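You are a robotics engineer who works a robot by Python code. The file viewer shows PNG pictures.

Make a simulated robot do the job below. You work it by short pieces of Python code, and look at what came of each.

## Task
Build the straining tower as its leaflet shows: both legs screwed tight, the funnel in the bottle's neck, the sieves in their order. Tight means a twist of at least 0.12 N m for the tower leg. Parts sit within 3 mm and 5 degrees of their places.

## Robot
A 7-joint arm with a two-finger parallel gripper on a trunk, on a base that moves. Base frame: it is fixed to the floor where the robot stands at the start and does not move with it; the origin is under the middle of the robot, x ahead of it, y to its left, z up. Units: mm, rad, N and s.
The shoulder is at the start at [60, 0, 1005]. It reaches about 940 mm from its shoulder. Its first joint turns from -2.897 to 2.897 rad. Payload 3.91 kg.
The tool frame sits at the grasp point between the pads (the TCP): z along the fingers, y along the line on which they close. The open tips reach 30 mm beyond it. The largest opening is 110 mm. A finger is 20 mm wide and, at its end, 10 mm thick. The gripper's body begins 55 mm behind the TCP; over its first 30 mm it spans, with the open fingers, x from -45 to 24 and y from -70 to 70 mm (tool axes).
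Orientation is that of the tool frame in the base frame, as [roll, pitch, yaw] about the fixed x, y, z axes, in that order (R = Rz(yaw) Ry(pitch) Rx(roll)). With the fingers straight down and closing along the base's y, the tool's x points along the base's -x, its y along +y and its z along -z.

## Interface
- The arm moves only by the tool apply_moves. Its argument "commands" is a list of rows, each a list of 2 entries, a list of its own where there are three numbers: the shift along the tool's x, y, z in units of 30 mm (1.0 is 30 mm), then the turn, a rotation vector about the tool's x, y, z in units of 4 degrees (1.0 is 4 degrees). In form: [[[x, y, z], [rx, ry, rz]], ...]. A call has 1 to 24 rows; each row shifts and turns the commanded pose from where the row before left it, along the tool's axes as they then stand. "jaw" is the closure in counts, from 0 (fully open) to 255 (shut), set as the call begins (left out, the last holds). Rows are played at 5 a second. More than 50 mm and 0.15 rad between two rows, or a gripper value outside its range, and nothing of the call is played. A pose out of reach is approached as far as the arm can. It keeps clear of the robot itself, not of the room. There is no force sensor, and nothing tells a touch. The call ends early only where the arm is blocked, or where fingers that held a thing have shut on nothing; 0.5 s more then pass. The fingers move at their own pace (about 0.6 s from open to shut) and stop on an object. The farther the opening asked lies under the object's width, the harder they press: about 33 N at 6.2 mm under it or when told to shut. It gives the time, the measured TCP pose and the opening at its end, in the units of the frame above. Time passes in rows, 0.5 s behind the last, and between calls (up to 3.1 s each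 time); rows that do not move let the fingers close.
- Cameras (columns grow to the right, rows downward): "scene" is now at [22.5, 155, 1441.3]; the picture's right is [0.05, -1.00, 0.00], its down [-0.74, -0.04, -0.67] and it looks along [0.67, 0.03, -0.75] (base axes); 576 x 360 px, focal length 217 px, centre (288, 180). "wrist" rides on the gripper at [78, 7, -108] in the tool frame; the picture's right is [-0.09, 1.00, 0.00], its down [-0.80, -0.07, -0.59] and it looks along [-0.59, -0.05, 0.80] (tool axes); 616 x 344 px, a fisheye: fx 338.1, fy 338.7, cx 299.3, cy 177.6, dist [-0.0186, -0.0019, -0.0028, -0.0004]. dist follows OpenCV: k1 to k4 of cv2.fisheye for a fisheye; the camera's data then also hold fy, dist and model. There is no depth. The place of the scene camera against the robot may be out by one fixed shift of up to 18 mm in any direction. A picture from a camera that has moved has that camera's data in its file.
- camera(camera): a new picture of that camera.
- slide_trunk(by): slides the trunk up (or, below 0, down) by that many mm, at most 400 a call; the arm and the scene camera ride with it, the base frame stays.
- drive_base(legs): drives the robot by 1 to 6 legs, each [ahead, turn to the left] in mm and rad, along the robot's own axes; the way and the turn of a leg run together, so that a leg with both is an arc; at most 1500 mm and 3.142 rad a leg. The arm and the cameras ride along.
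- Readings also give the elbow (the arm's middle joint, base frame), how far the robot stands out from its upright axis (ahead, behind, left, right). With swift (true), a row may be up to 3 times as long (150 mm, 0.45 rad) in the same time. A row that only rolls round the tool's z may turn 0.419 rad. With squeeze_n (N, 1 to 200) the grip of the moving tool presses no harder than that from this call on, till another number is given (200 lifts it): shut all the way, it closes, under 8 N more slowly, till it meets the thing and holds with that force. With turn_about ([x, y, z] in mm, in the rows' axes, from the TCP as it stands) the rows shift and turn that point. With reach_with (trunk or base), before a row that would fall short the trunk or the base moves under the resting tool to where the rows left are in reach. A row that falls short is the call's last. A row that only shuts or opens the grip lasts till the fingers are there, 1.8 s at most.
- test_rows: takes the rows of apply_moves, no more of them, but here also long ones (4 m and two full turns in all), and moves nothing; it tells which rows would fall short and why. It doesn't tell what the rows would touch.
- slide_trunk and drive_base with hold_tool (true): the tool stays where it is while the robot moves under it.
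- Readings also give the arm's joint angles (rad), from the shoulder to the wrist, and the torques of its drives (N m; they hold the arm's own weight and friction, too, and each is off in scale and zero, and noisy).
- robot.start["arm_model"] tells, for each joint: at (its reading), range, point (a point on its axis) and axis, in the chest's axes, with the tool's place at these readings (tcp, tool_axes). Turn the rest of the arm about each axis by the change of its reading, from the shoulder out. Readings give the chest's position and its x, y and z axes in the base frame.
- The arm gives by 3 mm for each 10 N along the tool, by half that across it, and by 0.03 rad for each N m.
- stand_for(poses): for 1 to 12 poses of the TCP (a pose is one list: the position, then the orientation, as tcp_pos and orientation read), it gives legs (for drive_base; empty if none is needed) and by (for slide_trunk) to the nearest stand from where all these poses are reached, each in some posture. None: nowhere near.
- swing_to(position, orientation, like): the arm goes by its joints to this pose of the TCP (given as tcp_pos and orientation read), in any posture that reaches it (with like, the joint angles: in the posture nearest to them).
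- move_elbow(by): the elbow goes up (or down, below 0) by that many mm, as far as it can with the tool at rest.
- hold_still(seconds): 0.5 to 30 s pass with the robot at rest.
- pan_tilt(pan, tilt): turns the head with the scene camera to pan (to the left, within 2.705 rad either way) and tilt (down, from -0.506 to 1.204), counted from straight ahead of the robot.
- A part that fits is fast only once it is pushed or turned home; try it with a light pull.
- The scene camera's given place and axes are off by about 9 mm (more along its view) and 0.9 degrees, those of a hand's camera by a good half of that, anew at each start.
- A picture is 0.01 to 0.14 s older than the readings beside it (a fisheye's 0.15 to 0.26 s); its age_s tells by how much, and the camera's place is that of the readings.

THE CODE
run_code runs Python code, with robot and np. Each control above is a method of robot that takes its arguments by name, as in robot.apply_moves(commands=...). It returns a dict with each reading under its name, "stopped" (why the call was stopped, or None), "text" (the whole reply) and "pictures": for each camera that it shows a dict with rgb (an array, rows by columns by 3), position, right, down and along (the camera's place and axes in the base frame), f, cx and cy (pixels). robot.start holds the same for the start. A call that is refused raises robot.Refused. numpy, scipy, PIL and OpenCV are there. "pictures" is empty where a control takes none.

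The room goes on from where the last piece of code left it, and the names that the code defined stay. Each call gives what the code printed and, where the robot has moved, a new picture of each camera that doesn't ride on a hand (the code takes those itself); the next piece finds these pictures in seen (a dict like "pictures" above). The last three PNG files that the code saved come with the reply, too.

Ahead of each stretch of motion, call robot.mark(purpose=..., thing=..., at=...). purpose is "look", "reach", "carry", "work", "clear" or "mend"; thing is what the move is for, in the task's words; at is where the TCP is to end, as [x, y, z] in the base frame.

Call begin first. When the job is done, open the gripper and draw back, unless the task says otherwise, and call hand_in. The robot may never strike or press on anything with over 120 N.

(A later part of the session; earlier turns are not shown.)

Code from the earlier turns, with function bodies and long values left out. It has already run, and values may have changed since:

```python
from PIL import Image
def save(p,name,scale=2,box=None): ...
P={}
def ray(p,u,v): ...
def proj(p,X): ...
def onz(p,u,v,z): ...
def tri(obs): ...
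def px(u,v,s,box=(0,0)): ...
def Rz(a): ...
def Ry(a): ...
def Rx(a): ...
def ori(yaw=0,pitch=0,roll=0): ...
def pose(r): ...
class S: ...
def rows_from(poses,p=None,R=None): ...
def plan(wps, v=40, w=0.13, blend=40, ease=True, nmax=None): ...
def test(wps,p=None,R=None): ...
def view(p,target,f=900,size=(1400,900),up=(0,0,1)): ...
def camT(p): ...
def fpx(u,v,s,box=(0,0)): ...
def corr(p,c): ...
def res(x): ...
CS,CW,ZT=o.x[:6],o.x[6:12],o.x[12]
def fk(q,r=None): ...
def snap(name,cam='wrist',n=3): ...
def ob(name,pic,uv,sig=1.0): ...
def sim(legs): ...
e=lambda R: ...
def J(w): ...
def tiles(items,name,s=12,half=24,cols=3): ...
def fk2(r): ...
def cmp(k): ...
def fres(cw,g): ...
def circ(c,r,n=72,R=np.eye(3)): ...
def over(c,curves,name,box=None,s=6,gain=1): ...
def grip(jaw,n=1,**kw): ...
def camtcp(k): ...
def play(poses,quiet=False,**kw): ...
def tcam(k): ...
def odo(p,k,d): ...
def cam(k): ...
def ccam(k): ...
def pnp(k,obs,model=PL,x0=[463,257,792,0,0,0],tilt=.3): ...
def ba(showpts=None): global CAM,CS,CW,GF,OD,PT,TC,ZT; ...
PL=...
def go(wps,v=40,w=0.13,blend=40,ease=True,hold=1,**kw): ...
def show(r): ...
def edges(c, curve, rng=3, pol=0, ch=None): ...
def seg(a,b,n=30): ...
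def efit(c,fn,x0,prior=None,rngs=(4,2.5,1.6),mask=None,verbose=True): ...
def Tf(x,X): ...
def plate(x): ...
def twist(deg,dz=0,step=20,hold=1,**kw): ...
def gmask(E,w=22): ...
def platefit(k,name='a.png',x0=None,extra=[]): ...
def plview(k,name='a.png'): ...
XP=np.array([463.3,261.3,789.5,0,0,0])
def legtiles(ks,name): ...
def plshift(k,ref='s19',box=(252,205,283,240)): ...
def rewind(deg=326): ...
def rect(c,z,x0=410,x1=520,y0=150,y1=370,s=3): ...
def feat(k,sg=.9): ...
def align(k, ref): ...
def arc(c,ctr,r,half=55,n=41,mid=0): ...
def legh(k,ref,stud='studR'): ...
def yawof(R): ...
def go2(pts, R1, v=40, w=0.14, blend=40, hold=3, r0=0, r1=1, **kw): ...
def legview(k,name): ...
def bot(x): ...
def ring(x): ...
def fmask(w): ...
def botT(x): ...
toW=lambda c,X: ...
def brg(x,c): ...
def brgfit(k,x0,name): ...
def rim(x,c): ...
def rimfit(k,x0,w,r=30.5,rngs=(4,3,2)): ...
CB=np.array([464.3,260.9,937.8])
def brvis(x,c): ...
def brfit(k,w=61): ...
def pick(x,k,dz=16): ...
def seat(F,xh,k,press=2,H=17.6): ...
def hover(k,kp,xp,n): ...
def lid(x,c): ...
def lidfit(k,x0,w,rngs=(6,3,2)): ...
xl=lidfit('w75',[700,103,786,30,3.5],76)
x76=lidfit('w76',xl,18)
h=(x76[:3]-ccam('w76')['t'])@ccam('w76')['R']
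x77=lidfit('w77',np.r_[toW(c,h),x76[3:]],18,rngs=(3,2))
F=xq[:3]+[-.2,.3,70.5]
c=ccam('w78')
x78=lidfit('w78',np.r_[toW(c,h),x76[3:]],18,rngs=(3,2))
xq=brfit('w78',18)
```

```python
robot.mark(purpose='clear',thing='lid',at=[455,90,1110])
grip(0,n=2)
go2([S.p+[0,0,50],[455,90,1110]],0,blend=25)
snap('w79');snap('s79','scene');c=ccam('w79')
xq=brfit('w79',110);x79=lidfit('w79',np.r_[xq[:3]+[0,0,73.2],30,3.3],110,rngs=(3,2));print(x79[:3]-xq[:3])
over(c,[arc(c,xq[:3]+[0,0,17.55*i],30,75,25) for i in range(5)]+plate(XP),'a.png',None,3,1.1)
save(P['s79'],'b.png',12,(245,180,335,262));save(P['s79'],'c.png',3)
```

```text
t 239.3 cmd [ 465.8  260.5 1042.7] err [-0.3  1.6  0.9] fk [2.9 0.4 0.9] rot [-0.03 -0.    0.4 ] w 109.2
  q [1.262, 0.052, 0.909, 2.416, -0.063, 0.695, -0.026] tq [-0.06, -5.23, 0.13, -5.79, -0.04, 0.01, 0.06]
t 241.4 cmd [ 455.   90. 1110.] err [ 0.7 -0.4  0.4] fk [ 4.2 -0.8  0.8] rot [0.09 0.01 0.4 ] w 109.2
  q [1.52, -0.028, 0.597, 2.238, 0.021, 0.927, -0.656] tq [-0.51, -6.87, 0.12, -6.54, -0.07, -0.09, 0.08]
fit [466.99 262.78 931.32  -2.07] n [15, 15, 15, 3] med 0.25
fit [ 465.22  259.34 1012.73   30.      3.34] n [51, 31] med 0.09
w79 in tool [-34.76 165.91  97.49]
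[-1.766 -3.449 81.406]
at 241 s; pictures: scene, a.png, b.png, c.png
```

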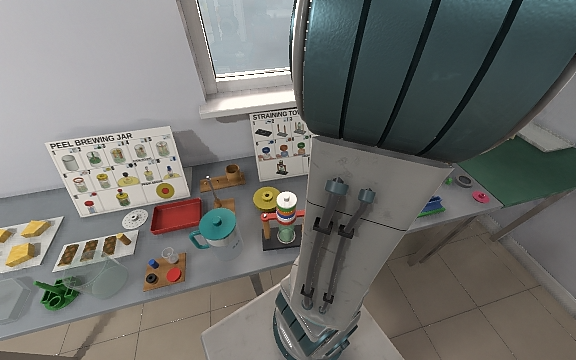

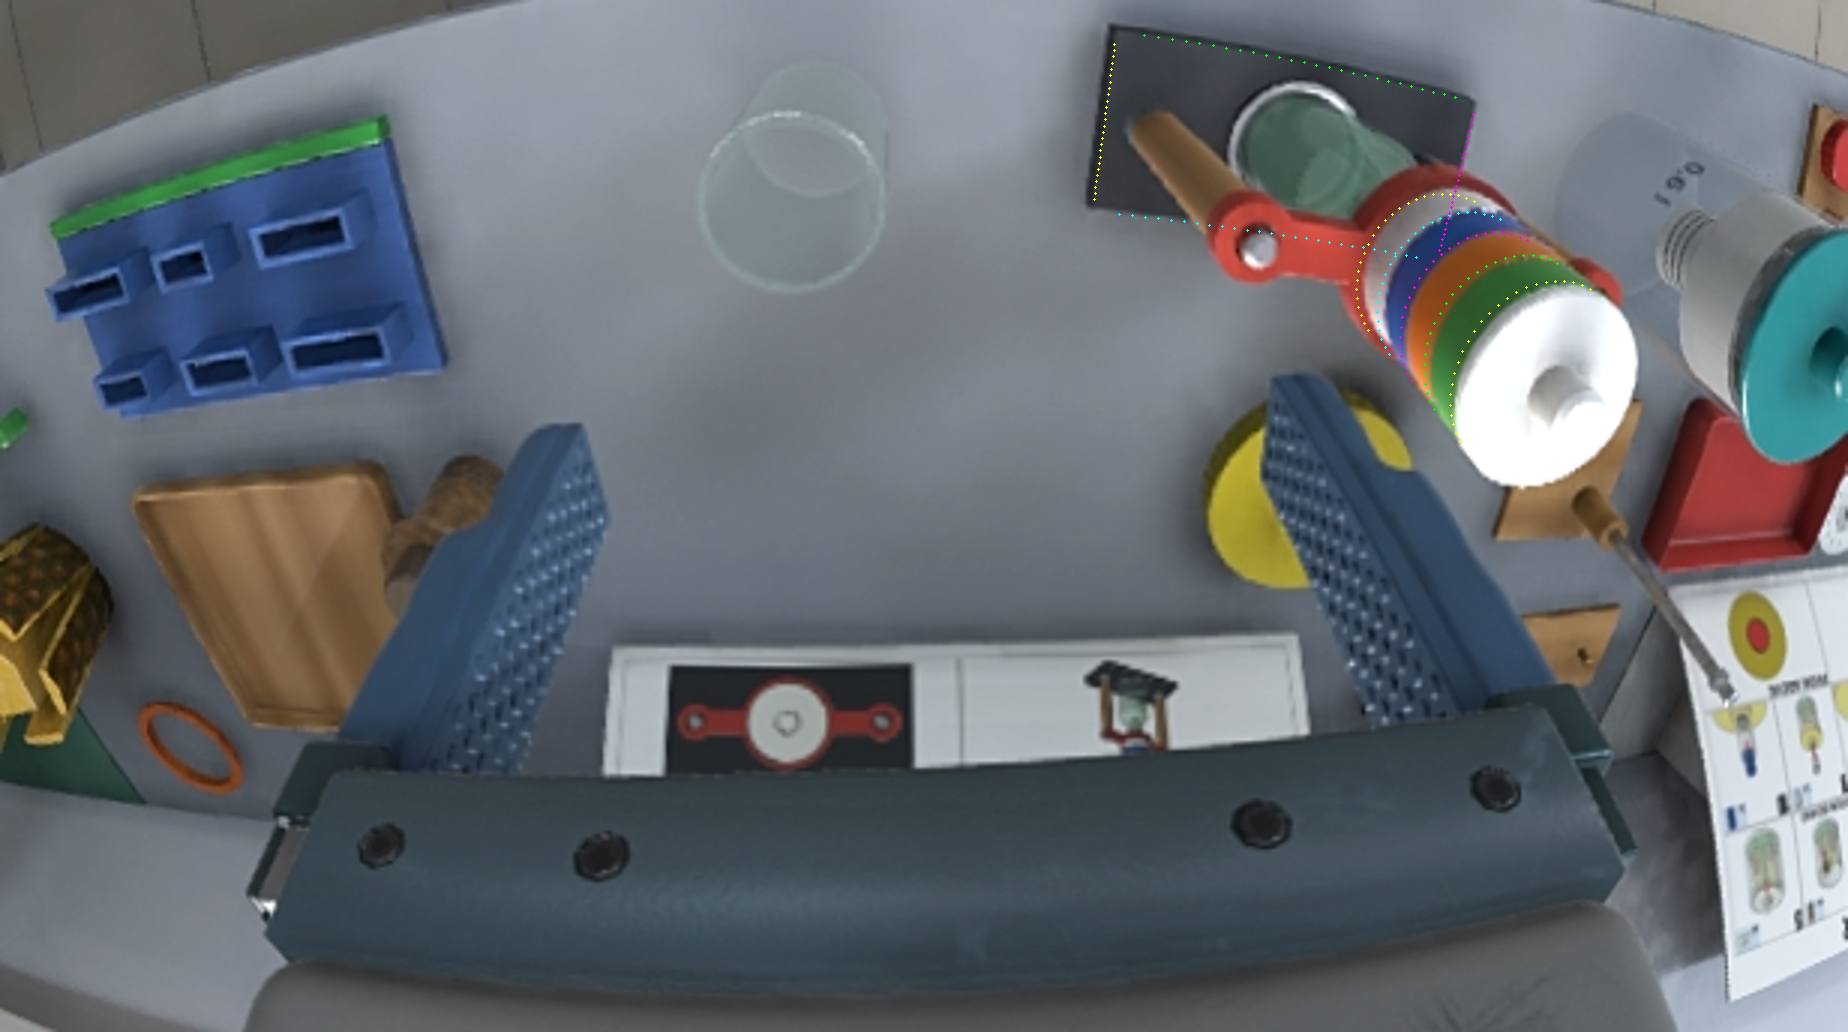

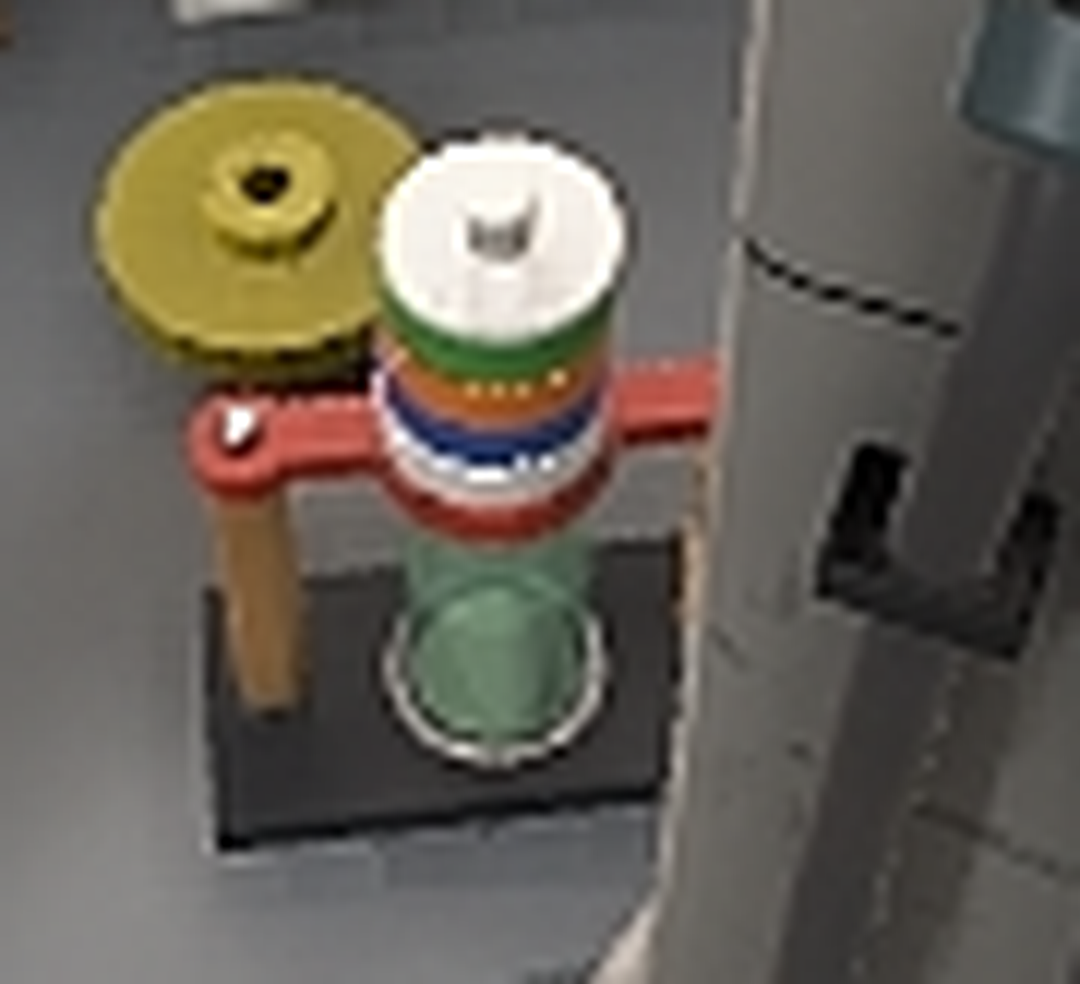

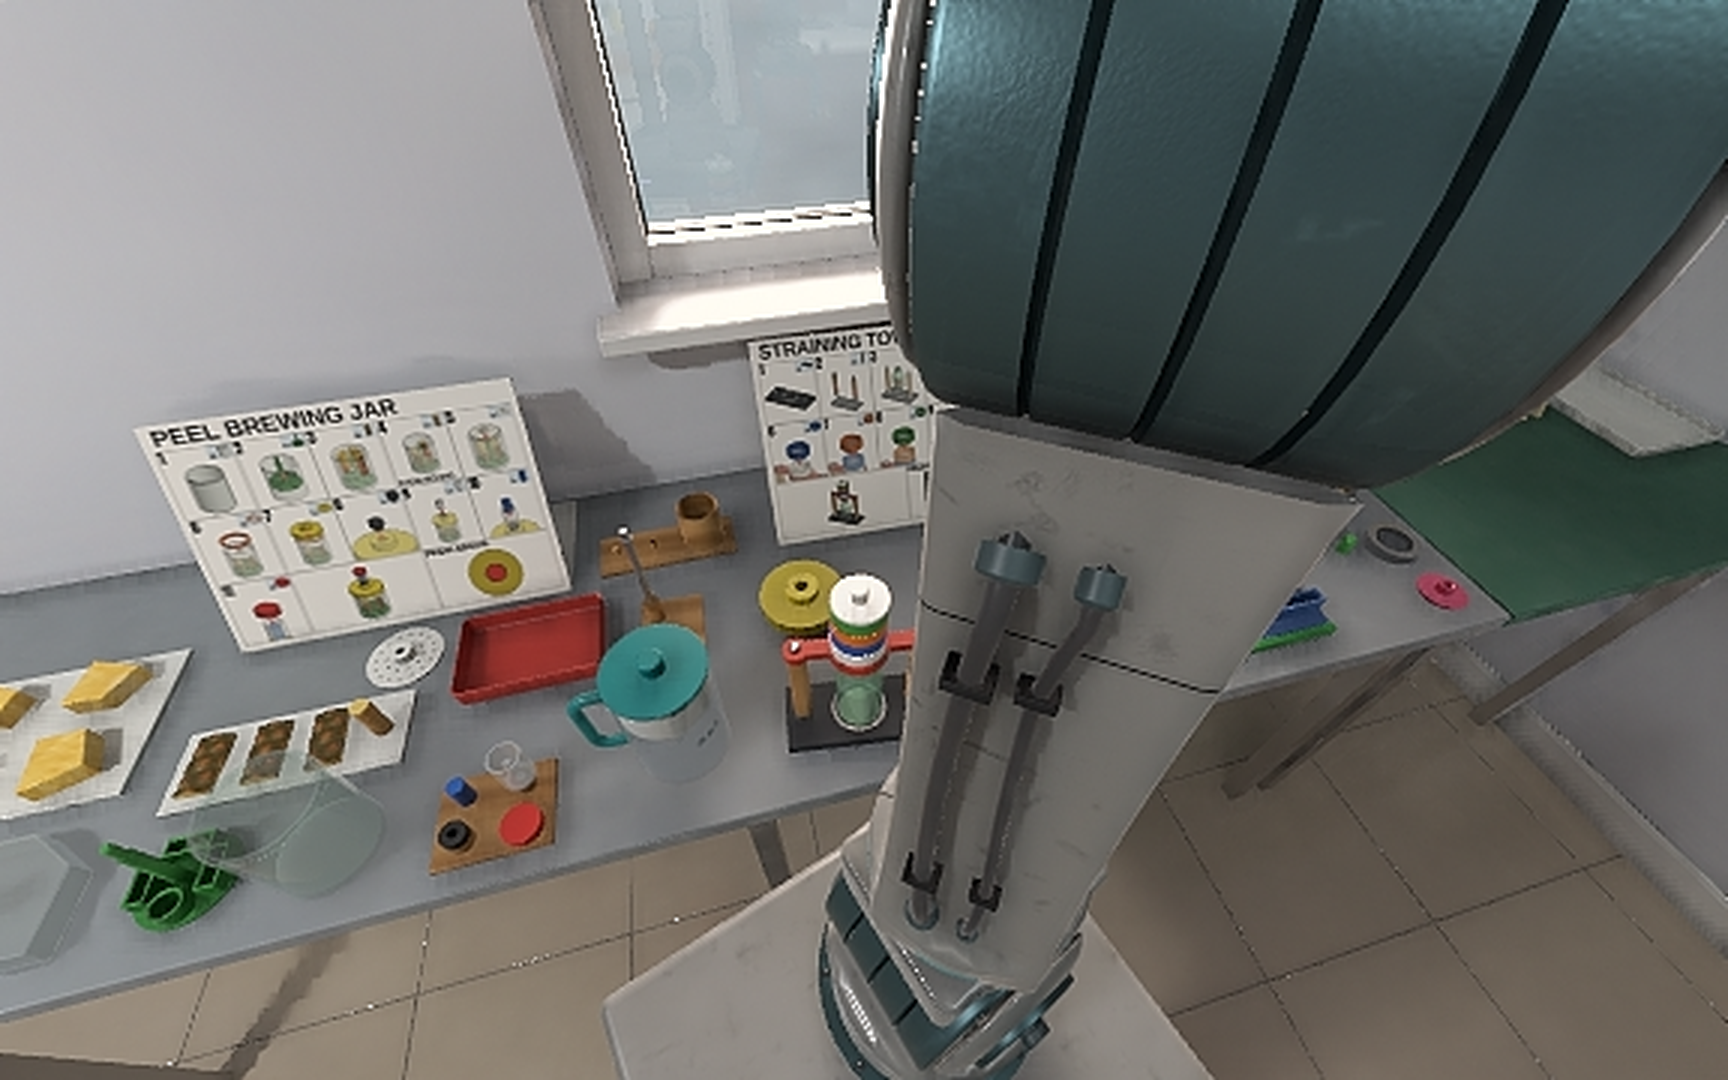

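```python
o={'plNearR':px(1115,28,3),'plFarR':px(1092,208,3),'plNearL':px(1476,101,3)}
m=pnp('w79',o,PL,x0=list(XP),tilt=.02);ax=(m['studL']+m['studR'])/2;print('plate axis',ax[:2],'lid',x79[:3])
C=np.array([464.3,260.6,939])
over(c,[arc(c,C+[0,0,17.55*i],30,75,25) for i in range(5)]+[circ(C+[0,0,73.3],30),circ(C+[0,-67.4,0],13.4),circ(C+[0,67.4,0],13.4)],'a.png',(355,0,565,175),7,1.0)
```

```text
w79 pose [461.96 260.68 789.62   0.    -0.    -0.11] res [ 0.2 -0.  -0.2  0.1 -0.  -0.1]
plate axis [461.957 260.68 ] lid [ 465.22   259.335 1012.727]
at 241 s; pictures: a.png
```

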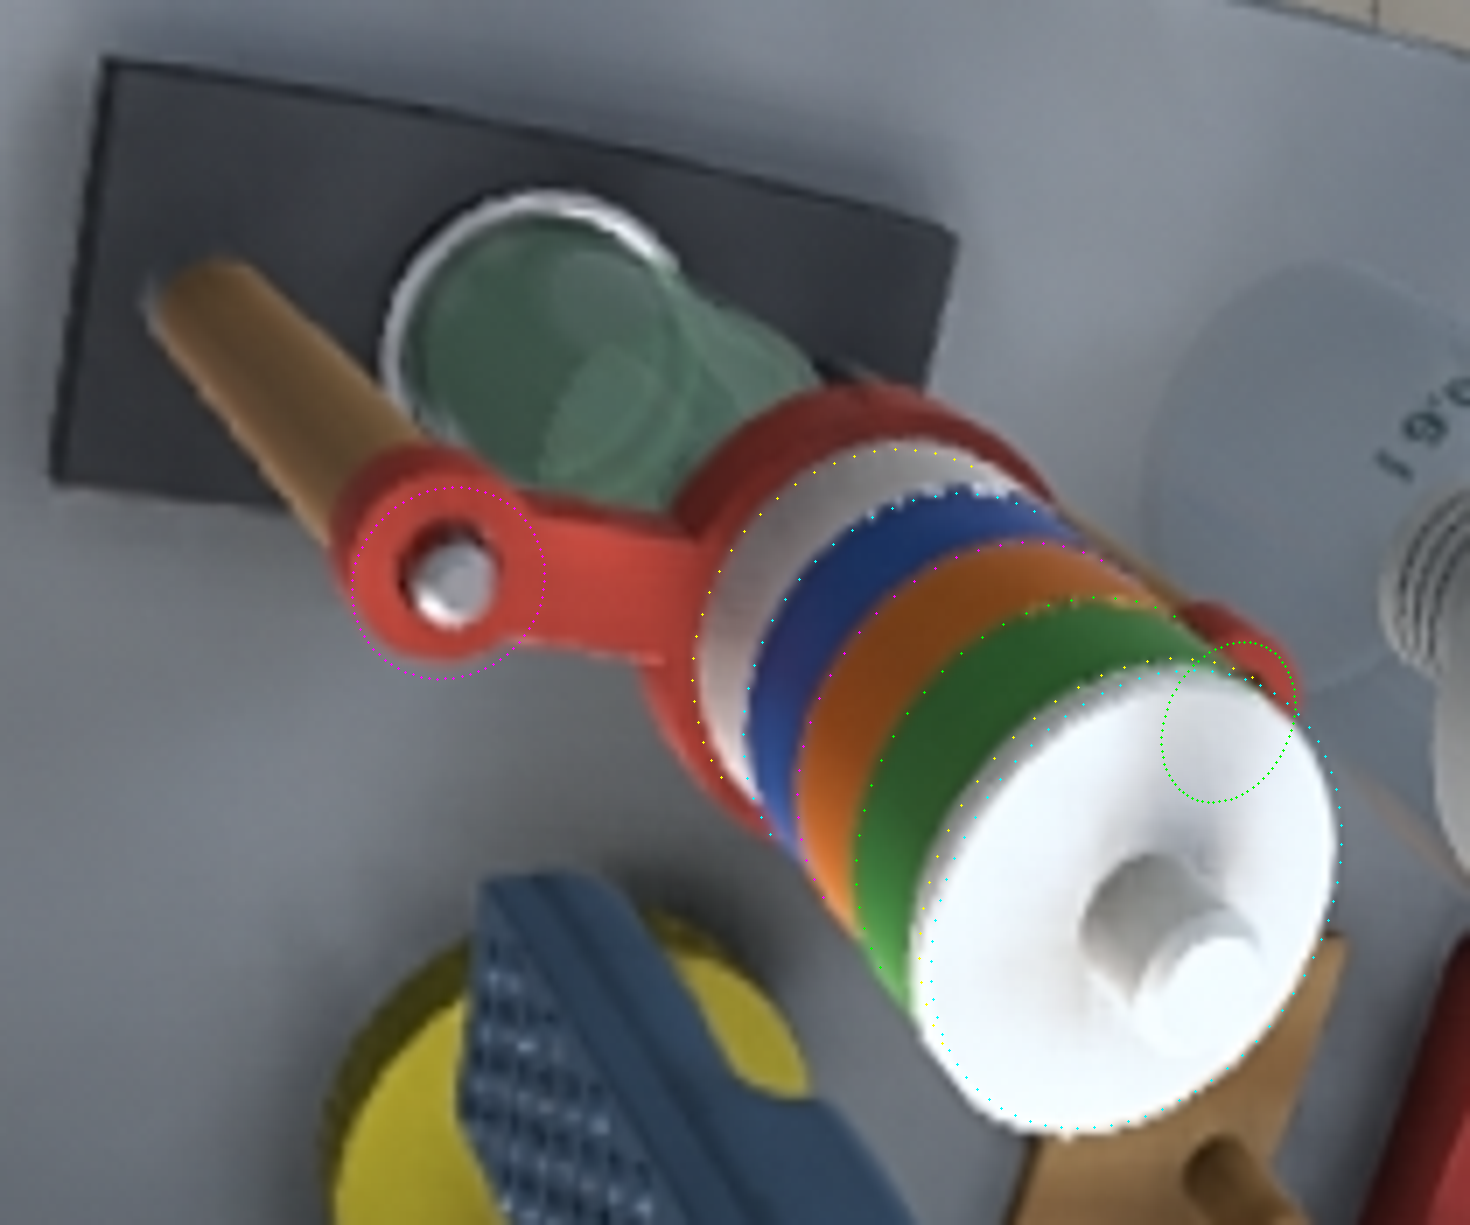

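```python
snap('w79',n=8)
def layers(k,w,x0,half=70,name=None):
    c=ccam(k);mk=fmask(w);cv=[]
    def br(x):
        T=lambda X:Tf(np.r_[x[:3],0,0,x[3]],X);a=T([0,-67.4,0]);o=T([0,0,0])
        return brvis(x,c) if k!='w79' else [arc(c,a,13.4,55,25,155),arc(c,a,6.9,60,15,0),arc(c,a-[0,0,13],13.4,60,15,0),arc(c,o,33.5,35,21,-35),arc(c,o-[0,0,12.3],33.5,35,21,-35)]
    q=efit(c,br,x0,prior=lambda x:(x[3]+.3)/.1,mask=mk,rngs=(3,2,1.5));cv+=br(q)
    for i in range(5):
        f=lambda x:[arc(c,np.r_[x,q[2]+17.55*i],29.8,half,41)]
        x=efit(c,f,q[:2]+[.4*i,0],mask=mk,rngs=(3,2,1.5),verbose=False);print(k,'edge',i,(x-q[:2]).round(2));cv+=f(x)
    x=efit(c,lambda x:lid(x,c),np.r_[q[:3]+[1.5,0,73.4],30,3.3],prior=lambda x:np.r_[(x[2]-q[2]-73.4)/.05,(x[4]-3.3)/.3],mask=mk,rngs=(3,2));print('lid',(x[:3]-q[:3]).round(2));cv+=lid(x,c)
    if name: over(c,cv,name,(355,0,565,175) if k=='w79' else (170,0,450,220),6)
    return q
q79=layers('w79',110,[462.5,260.6,939,-.3],name='a.png')
q78=layers('w78',18,[463.5,260.6,937.8,-.3],half=60,name='b.png')
c=ccam('w78');a=onz(c,*px(466,337,4.4,(100,10)),q78[2]+5.5);b=onz(c,*px(1346,397,4.4,(100,10)),q78[2]+5.5);print('bridge - pins',q78[:2]-((a+b)/2)[:2],np.linalg.norm(a-b))
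```

```text
fit [462.25 260.57 938.45  -0.23] n [19, 15, 15, 14, 21] med 0.29
w79 edge 0 [0.55 0.4 ]
w79 edge 1 [1.39 0.24]
w79 edge 2 [ 1.79 -0.44]
w79 edge 3 [ 2.74 -0.53]
w79 edge 4 [ 3.11 -0.98]
fit [ 465.63  260.06 1011.85   30.16    3.32] n [51, 31] med 0.16
lid [ 3.38 -0.51 73.4 ]
fit [463.5  260.58 937.79  -0.32] n [25, 25, 15, 15] med 0.12
w78 edge 0 [-0.1   0.73]
w78 edge 1 [0.07 0.36]
w78 edge 2 [-0.28  0.34]
w78 edge 3 [-0.21  0.22]
w78 edge 4 [ 0.8 -0.3]
fit [ 464.52  260.32 1011.19   29.96    3.3 ] n [15, 29] med 0.16
lid [ 1.02 -0.26 73.4 ]
bridge - pins [-0.618  0.54 ] 135.16528740943124
at 241 s; pictures: a.png, b.png
```

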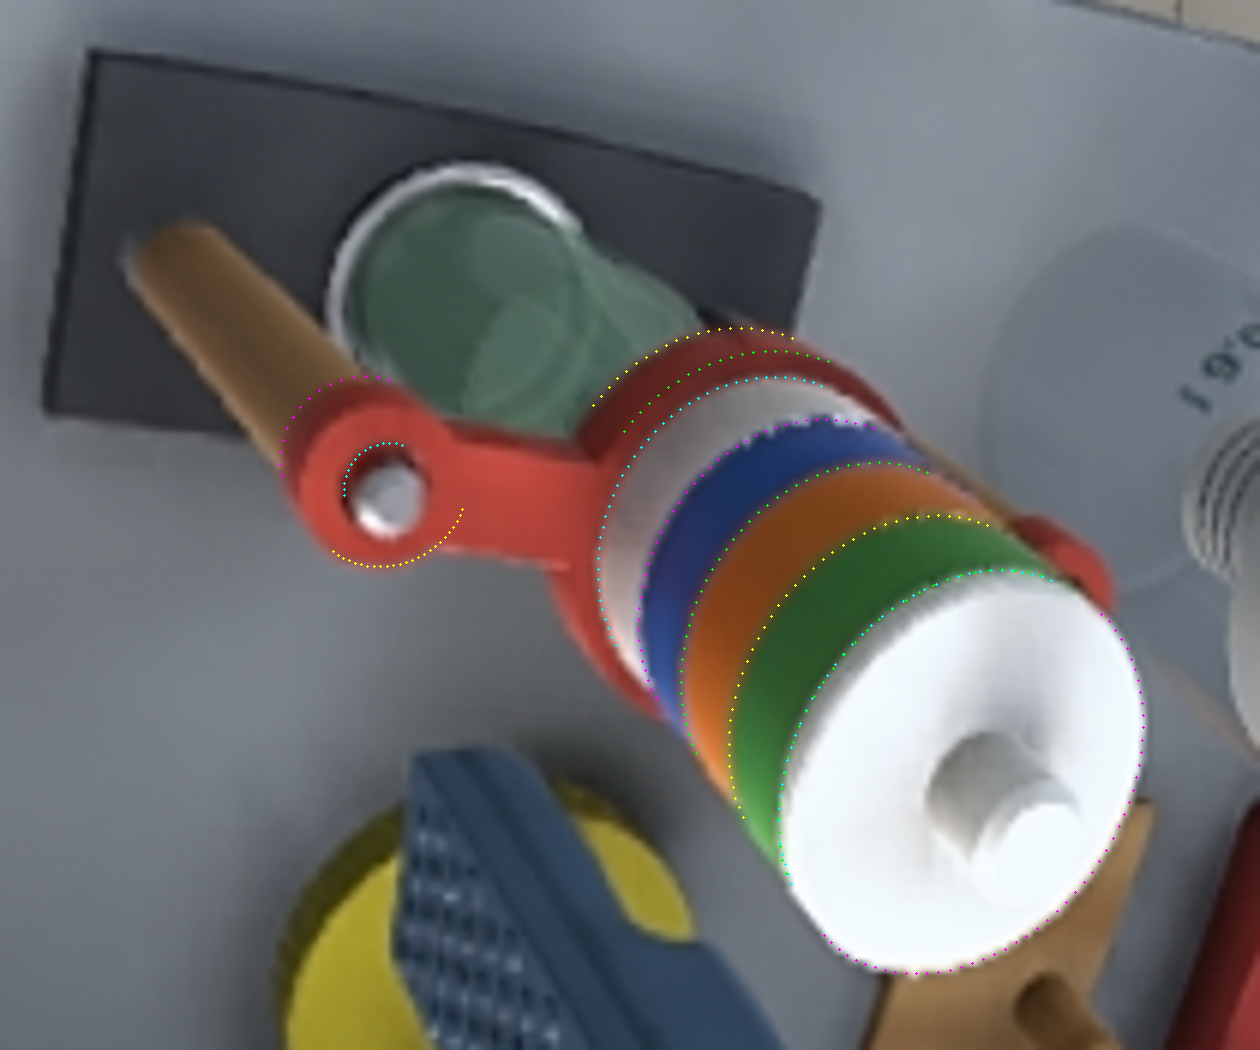

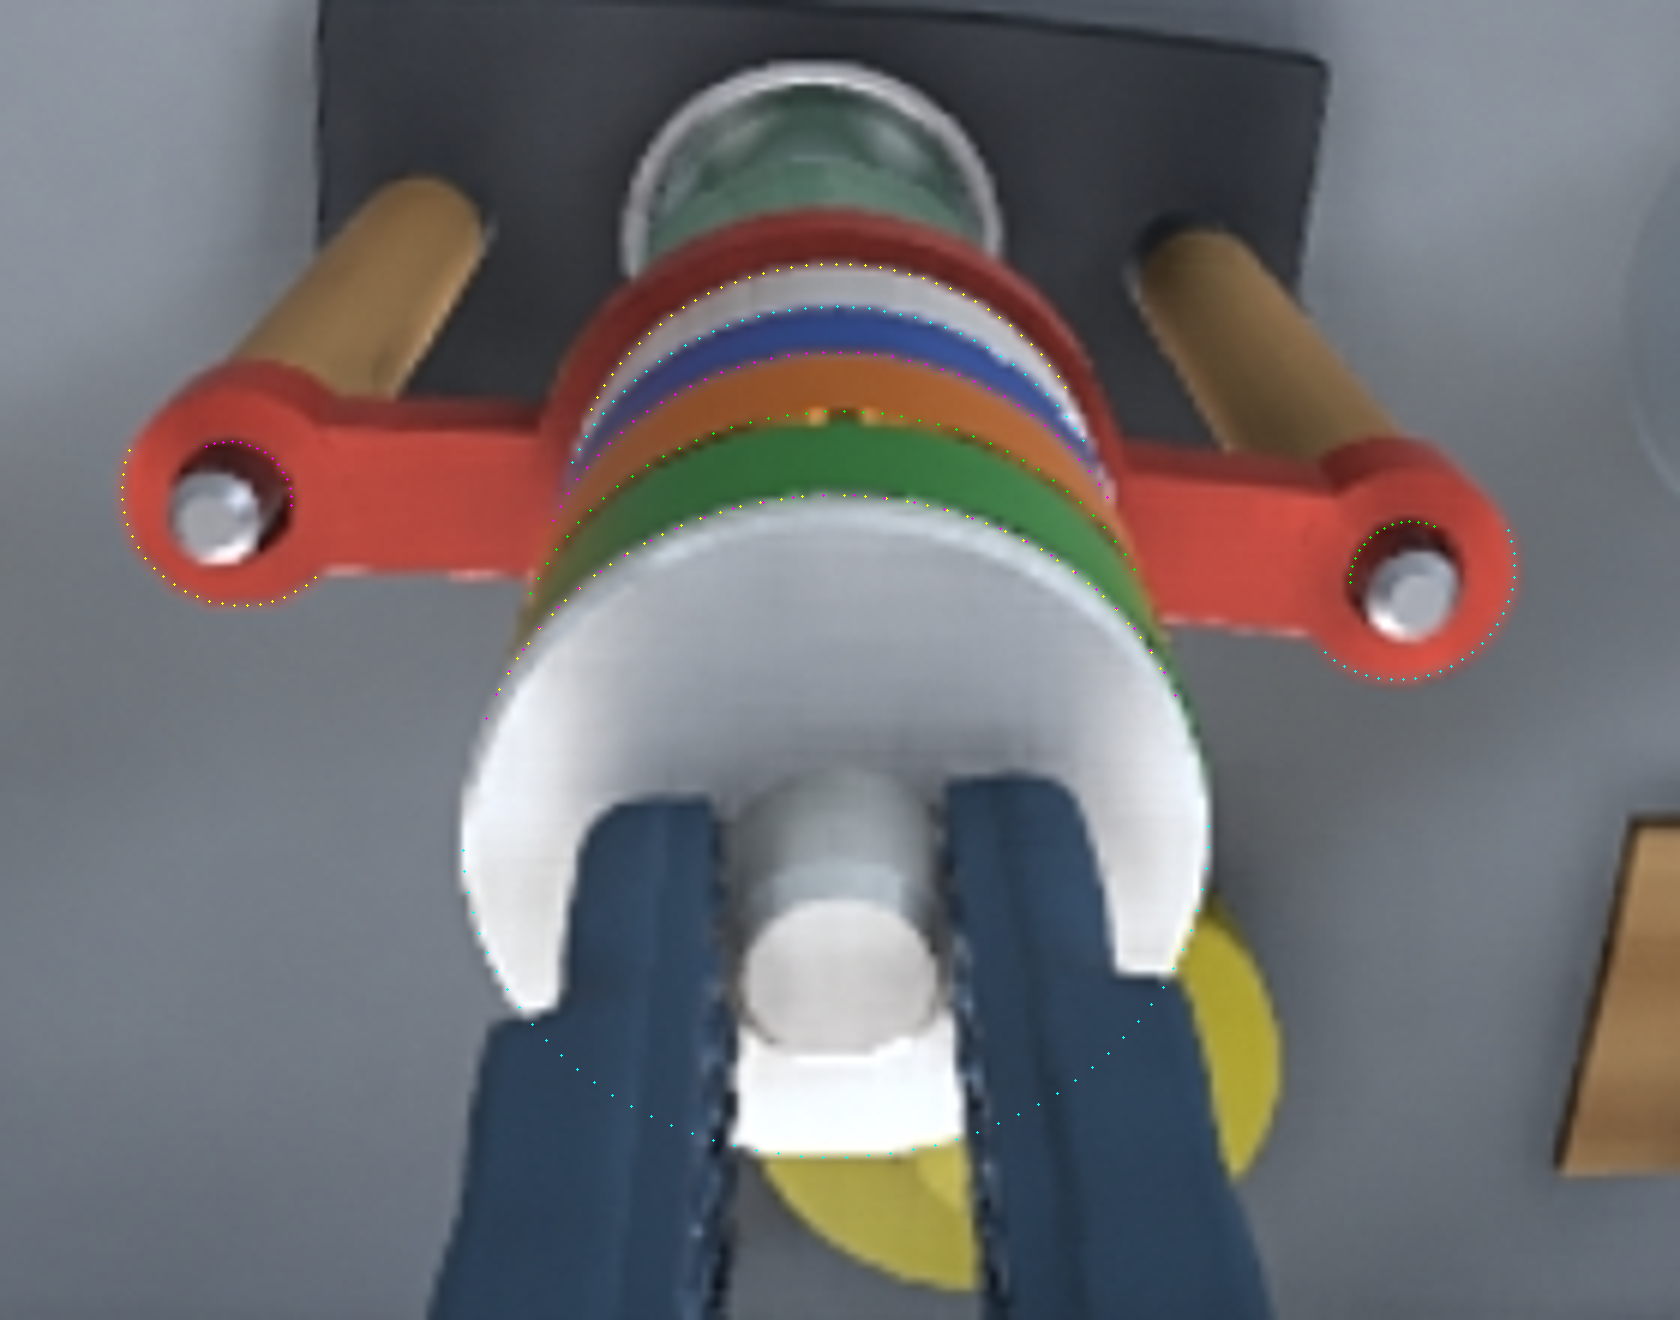

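```python
cmp('w79');cmp('w78')
v=view(ccam('w79'),[463,261,945],f=2400,size=(1100,1400));Image.fromarray(v['rgb']).save('a.png')
ax=np.array([462.25,260.6,0]);cv=[seg(ax+[0,0,790],ax+[0,0,1035],120)]+[seg(ax+s*29.8*v['right']+[0,0,938],ax+s*29.8*v['right']+[0,0,1012],40) for s in (-1,1)]+[seg(ax+[0,-67.4,790],ax+[0,-67.4,944],80)]
over(v,cv,'a.png',None,1)
snap('s79','scene',n=8);s=corr(P['s79'],CS)
# place the head camera by the plate's ring and the left boss, then look at the lid
ax=np.array([463.7,260.8,0])
print(proj(s,[ax+[0,0,793],ax+[0,67.4,938.5],ax+[0,0,938.5],ax+[0,0,1012]]))
save(P['s79'],'b.png',18,(255,185,310,255))
```

```text
w79 cam->tcp [ 456.4   91.4 1110.1] read [-0.7 -1.8  0.3] fk [ 2.8 -2.2  0.7] cmd [-1.4 -1.4 -0.1] rot read [ 0.03  0.03 -0.05] fk [ 0.02  0.   -0.16] cmd [-0.06  0.02 -0.45]
w78 cam->tcp [ 466.   263.2 1043.9] read [-0.2 -0.7 -0.3] fk [ 2.5 -2.4 -0.1] cmd [-0.2 -2.7 -1.2] rot read [-0.01  0.03  0.03] fk [ 0.07  0.13 -0.05] cmd [ 0.07  0.1  -0.37]
[[286.299 235.085]
 [265.221 215.608]
 [286.174 213.284]
 [286.095 199.488]]
at 241 s; pictures: a.png, b.png
```

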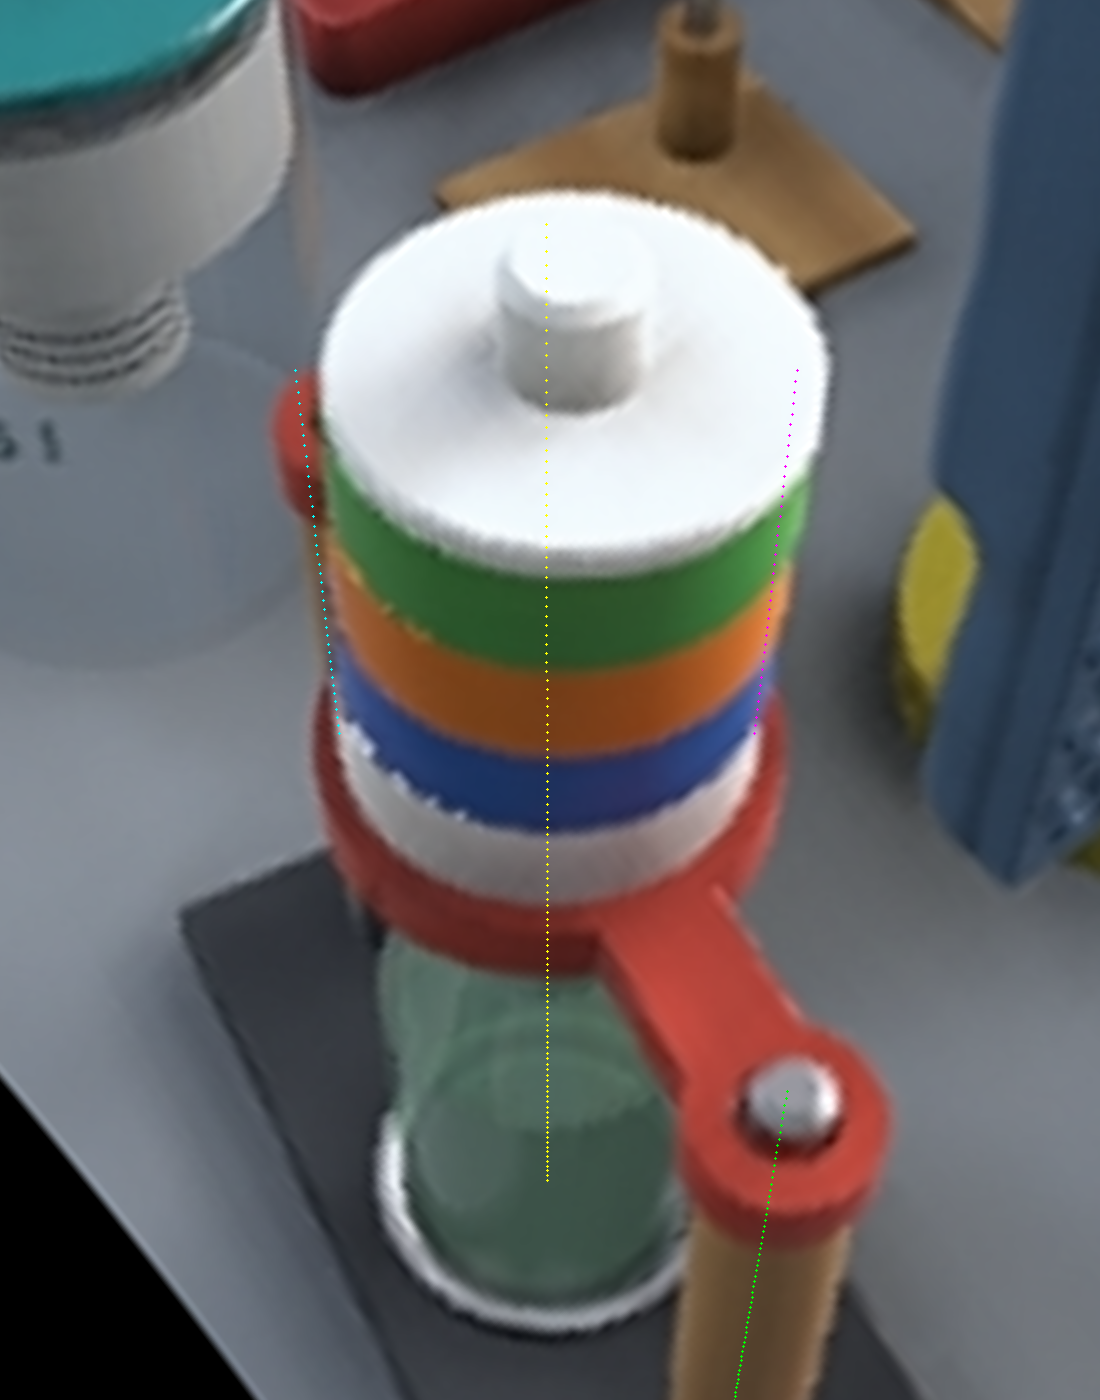

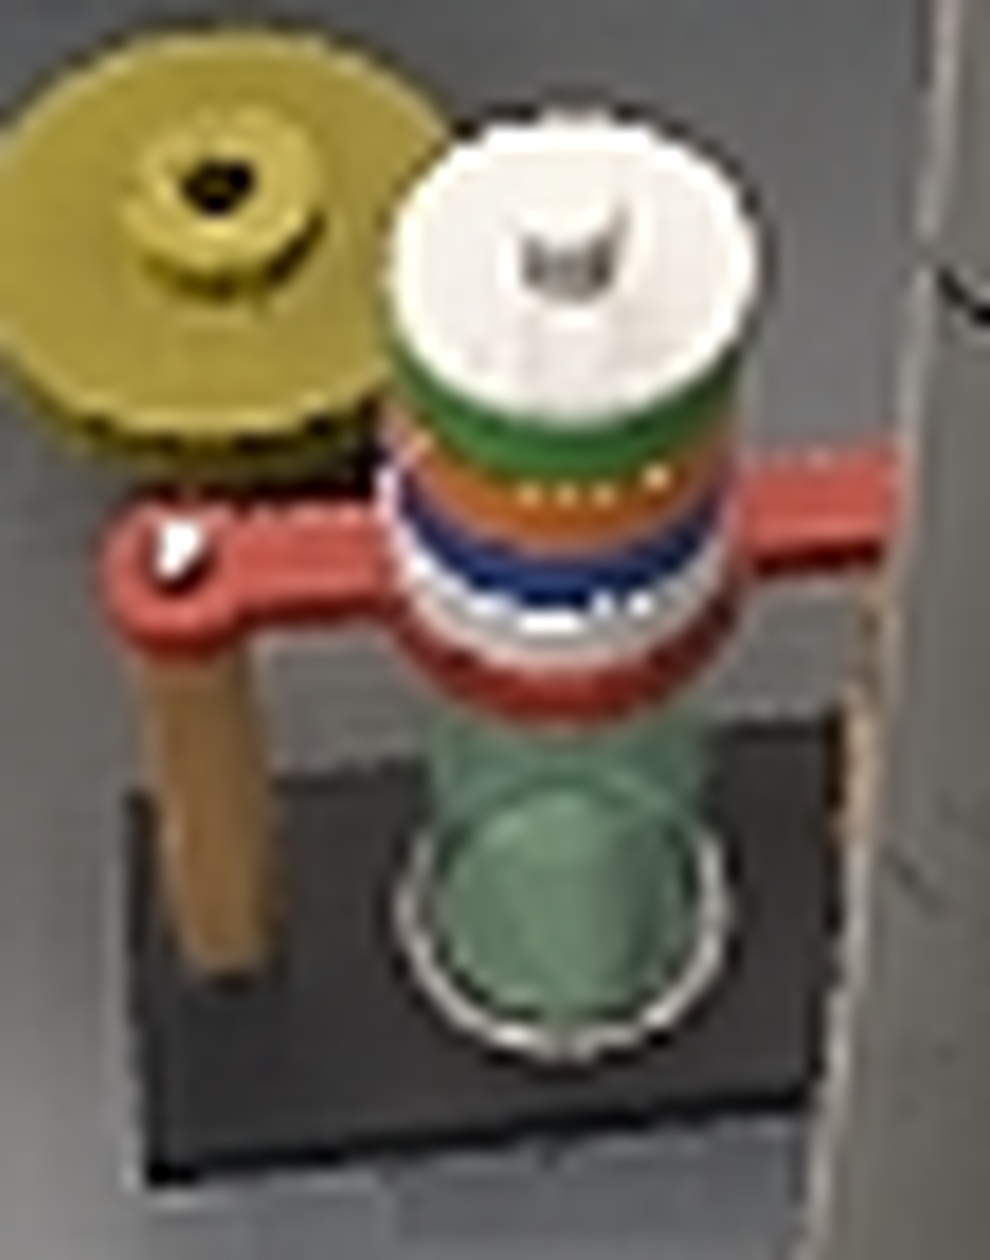

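```python
import inspect
print(S.p, yawof(S.R))
print({k:v for k,v in S.last.items() if k not in ('pictures','text')})
print(list(P.keys()))
```

```text
[ 455.   90. 1110.] 8.000000000000023
{'stopped': None, 't': 241.4, 'tcp_pos': [455.7, 89.6, 1110.4], 'orientation': [3.14, 0.0, -2.995], 'width': 109.2, 'joint angles': [1.52, -0.028, 0.597, 2.238, 0.021, 0.927, -0.656], 'joint torques': [-0.51, -6.87, 0.12, -6.54, -0.07, -0.09, 0.08], 'elbow': [191.8, 239.4, 1492.1], "joints allow a turn about the tool's z of": [3.665, -2.269], 'trunk travel left (down, up)': [-560.0, 50.0], 'robot x, y, heading': [111.7, 220.1, 0.423], 'stands out': [320.0, 252.0, 258.0, 333.0], 'chest position': [108.6, 220.7, 1114.6], 'chest axes': [[0.9112, 0.412, 0.0], [-0.412, 0.9112, 0.0001], [0.0001, -0.0001, 1.0]], 'head pan, tilt': [-0.548, 0.82]}
['s0', 'w0', 'w1', 's1', 'w2', 's2', 'w3', 's3', 'w4', 'w5', 'w6', 'w7', 'w8', 'w9', 's9', 'w10', 'w11', 'w12', 'w13', 'w14', 'w15', 'w16', 'w17', 'w18', 's18', 'w19', 's19', 'w20', 'w21', 'w22', 's22', 'w23', 's23', 'w24', 'w25', 's25', 'w26', 'w27', 's27', 'w28', 's28', 'w29', 'w30', 's30', 'w31', 's31', 'w32', 's32', 'w33', 'w34', 'w35', 'w36', 'w37', 's37', 'w38', 's38', 'w39', 'w40', 'w41', 'w42', 'w43', 'w44', 'w45', 'w46', 'w47', 'w48', 'w49', 'w50', 'w51', 's51', 'w52', 'w53', 'w54', 'w55', 'w56', 'w57', 'w58', 'w59', 'w60', 'w61', 'w62', 'w63', 'w64', 'w65', 'w66', 'w67', 'w68', 'w69', 'w70', 'w71', 'w72', 'w73', 'w74', 'w75', 'w76', 'w77', 'w78', 'w79', 's79']
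at 241 s; pictures: none, as the robot has not moved
```

```python
snap('w80','wrist',8);snap('s80','scene',8)
c=ccam('w80')
v=view(c,[464,260.8,960],f=2000,size=(1300,1000))
Image.fromarray(v['rgb']).save('a.png')
Image.fromarray(P['w80']['rgb']).resize((1232,688),Image.BICUBIC).save('b.png')
Image.fromarray(P['s80']['rgb']).resize((1728,1080),Image.BICUBIC).save('c.png')
print(c['position'])
print(CB)
```

```text
[ 371.698   81.049 1217.967]
[464.3 260.9 937.8]
at 241 s; pictures: a.png, b.png, c.png
```

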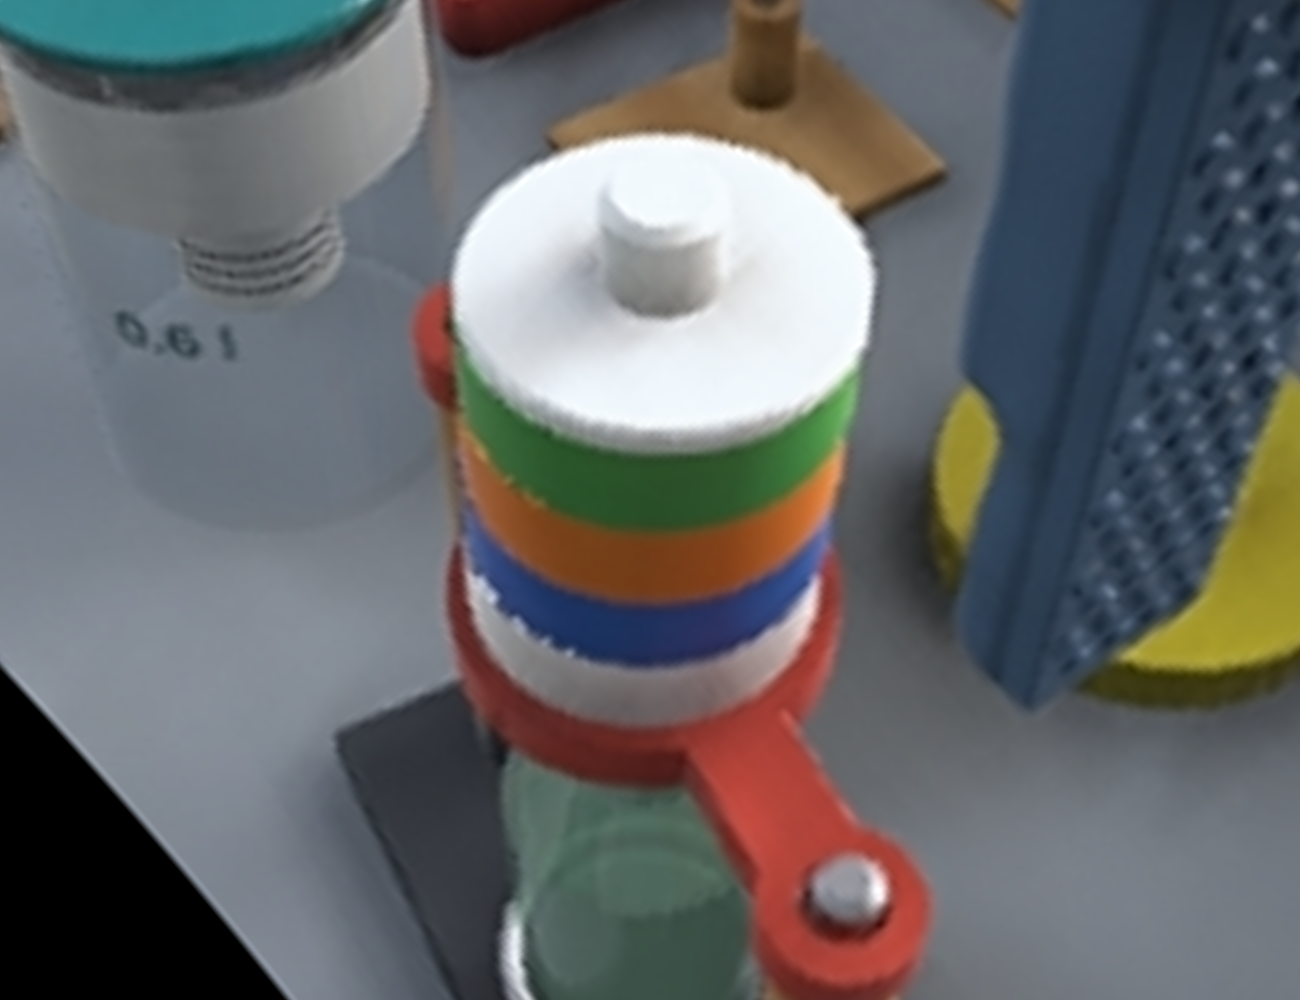

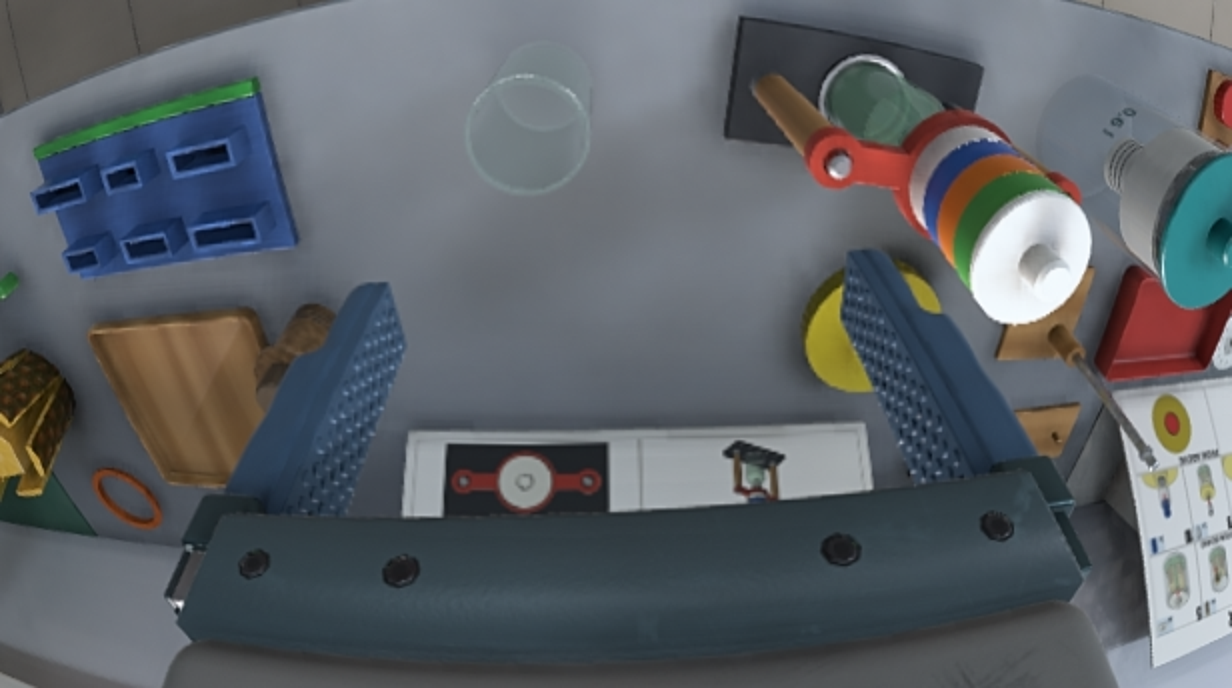

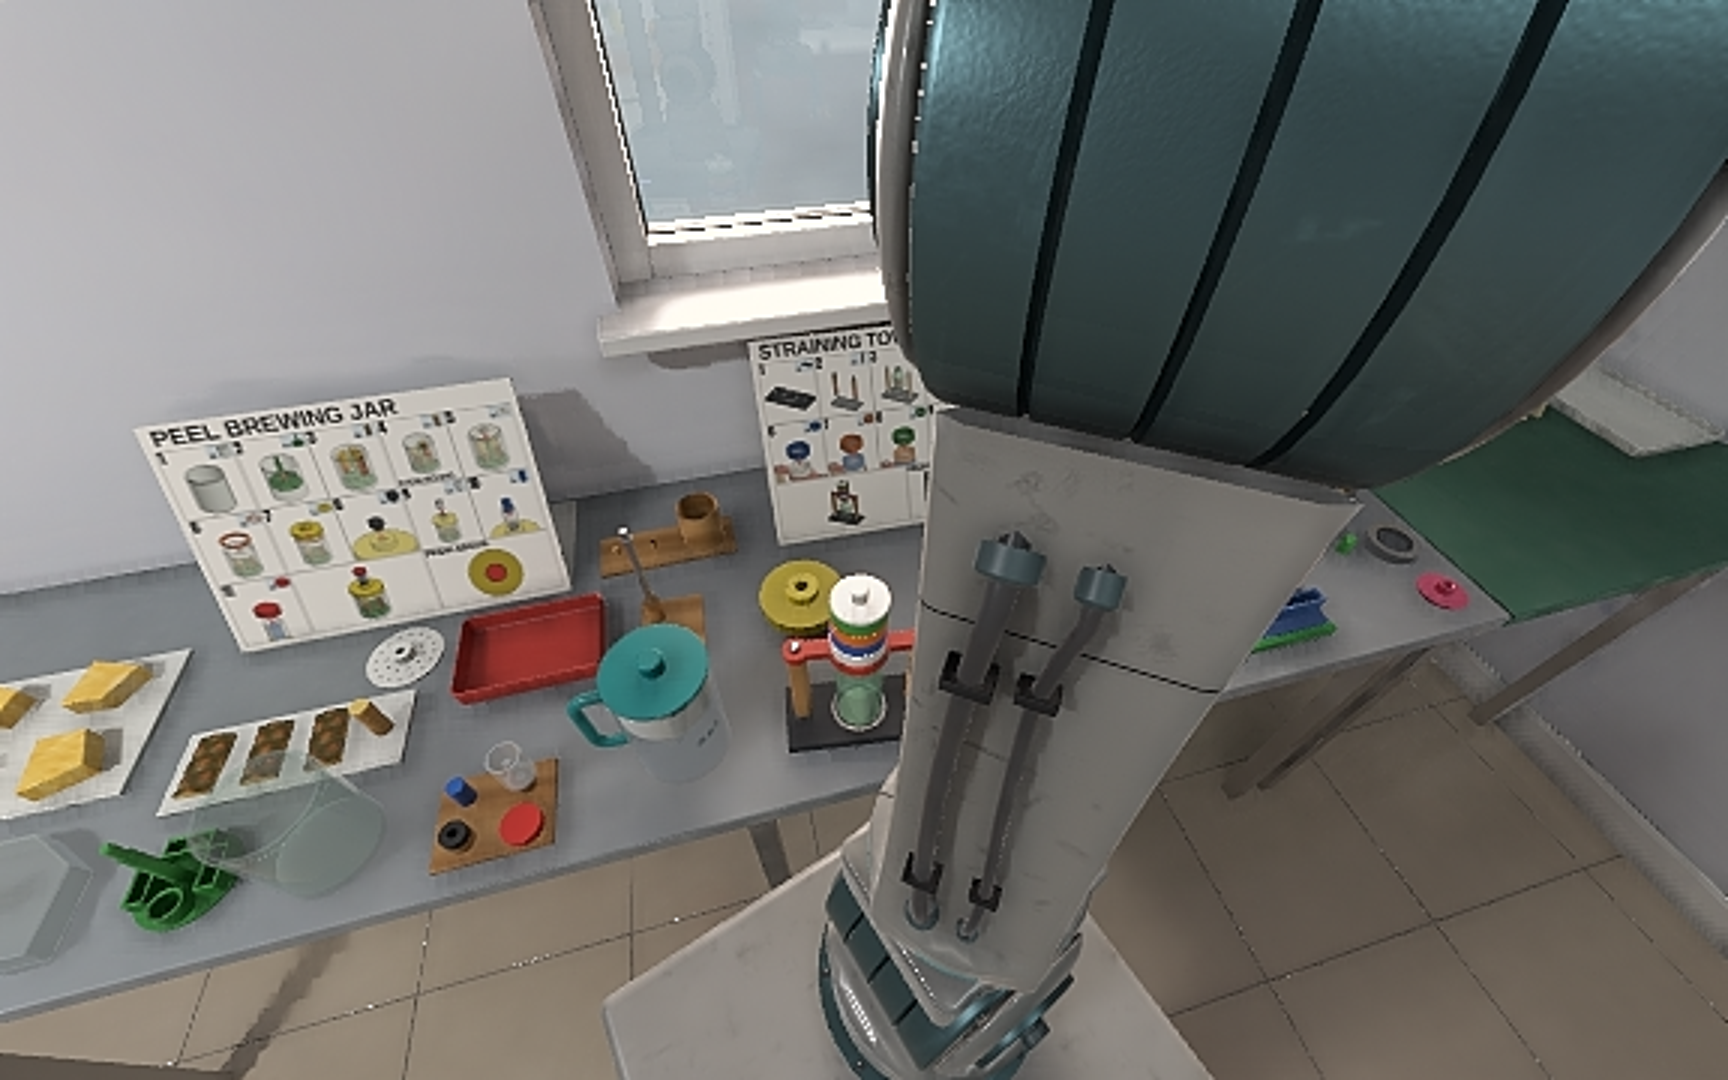

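```python
robot.mark(purpose='reach',thing='stack of sieves',at=[464,261,990])
r=go2([[471,195,1085]],82,v=35,hold=3,jaw=J(80))
print(r['elbow'],r['joint angles'])
snap('w81','wrist',6)
c=ccam('w81');print(c['position'])
v=view(c,[464,260.8,940],f=1600,size=(1000,1300))
Image.fromarray(v['rgb']).save('a.png')
Image.fromarray(P['w81']['rgb']).resize((1232,688),Image.BICUBIC).save('b.png')
```

```text
t 244.5 cmd [ 471.  195. 1085.] err [-0.2  1.2 -0.4] fk [2.7 0.4 0.4] rot [-0.23  0.15  0.33] w 79.8
  q [1.248, -0.04, 0.653, 2.334, 0.028, 0.841, -1.765] tq [-0.49, -5.37, -0.15, -6.37, 0.0, -0.06, 0.09]
[189.5, 249.3, 1496.3] [1.248, -0.04, 0.653, 2.334, 0.028, 0.841, -1.765]
[ 468.277  111.667 1193.28 ]
at 245 s; pictures: scene, a.png, b.png
```

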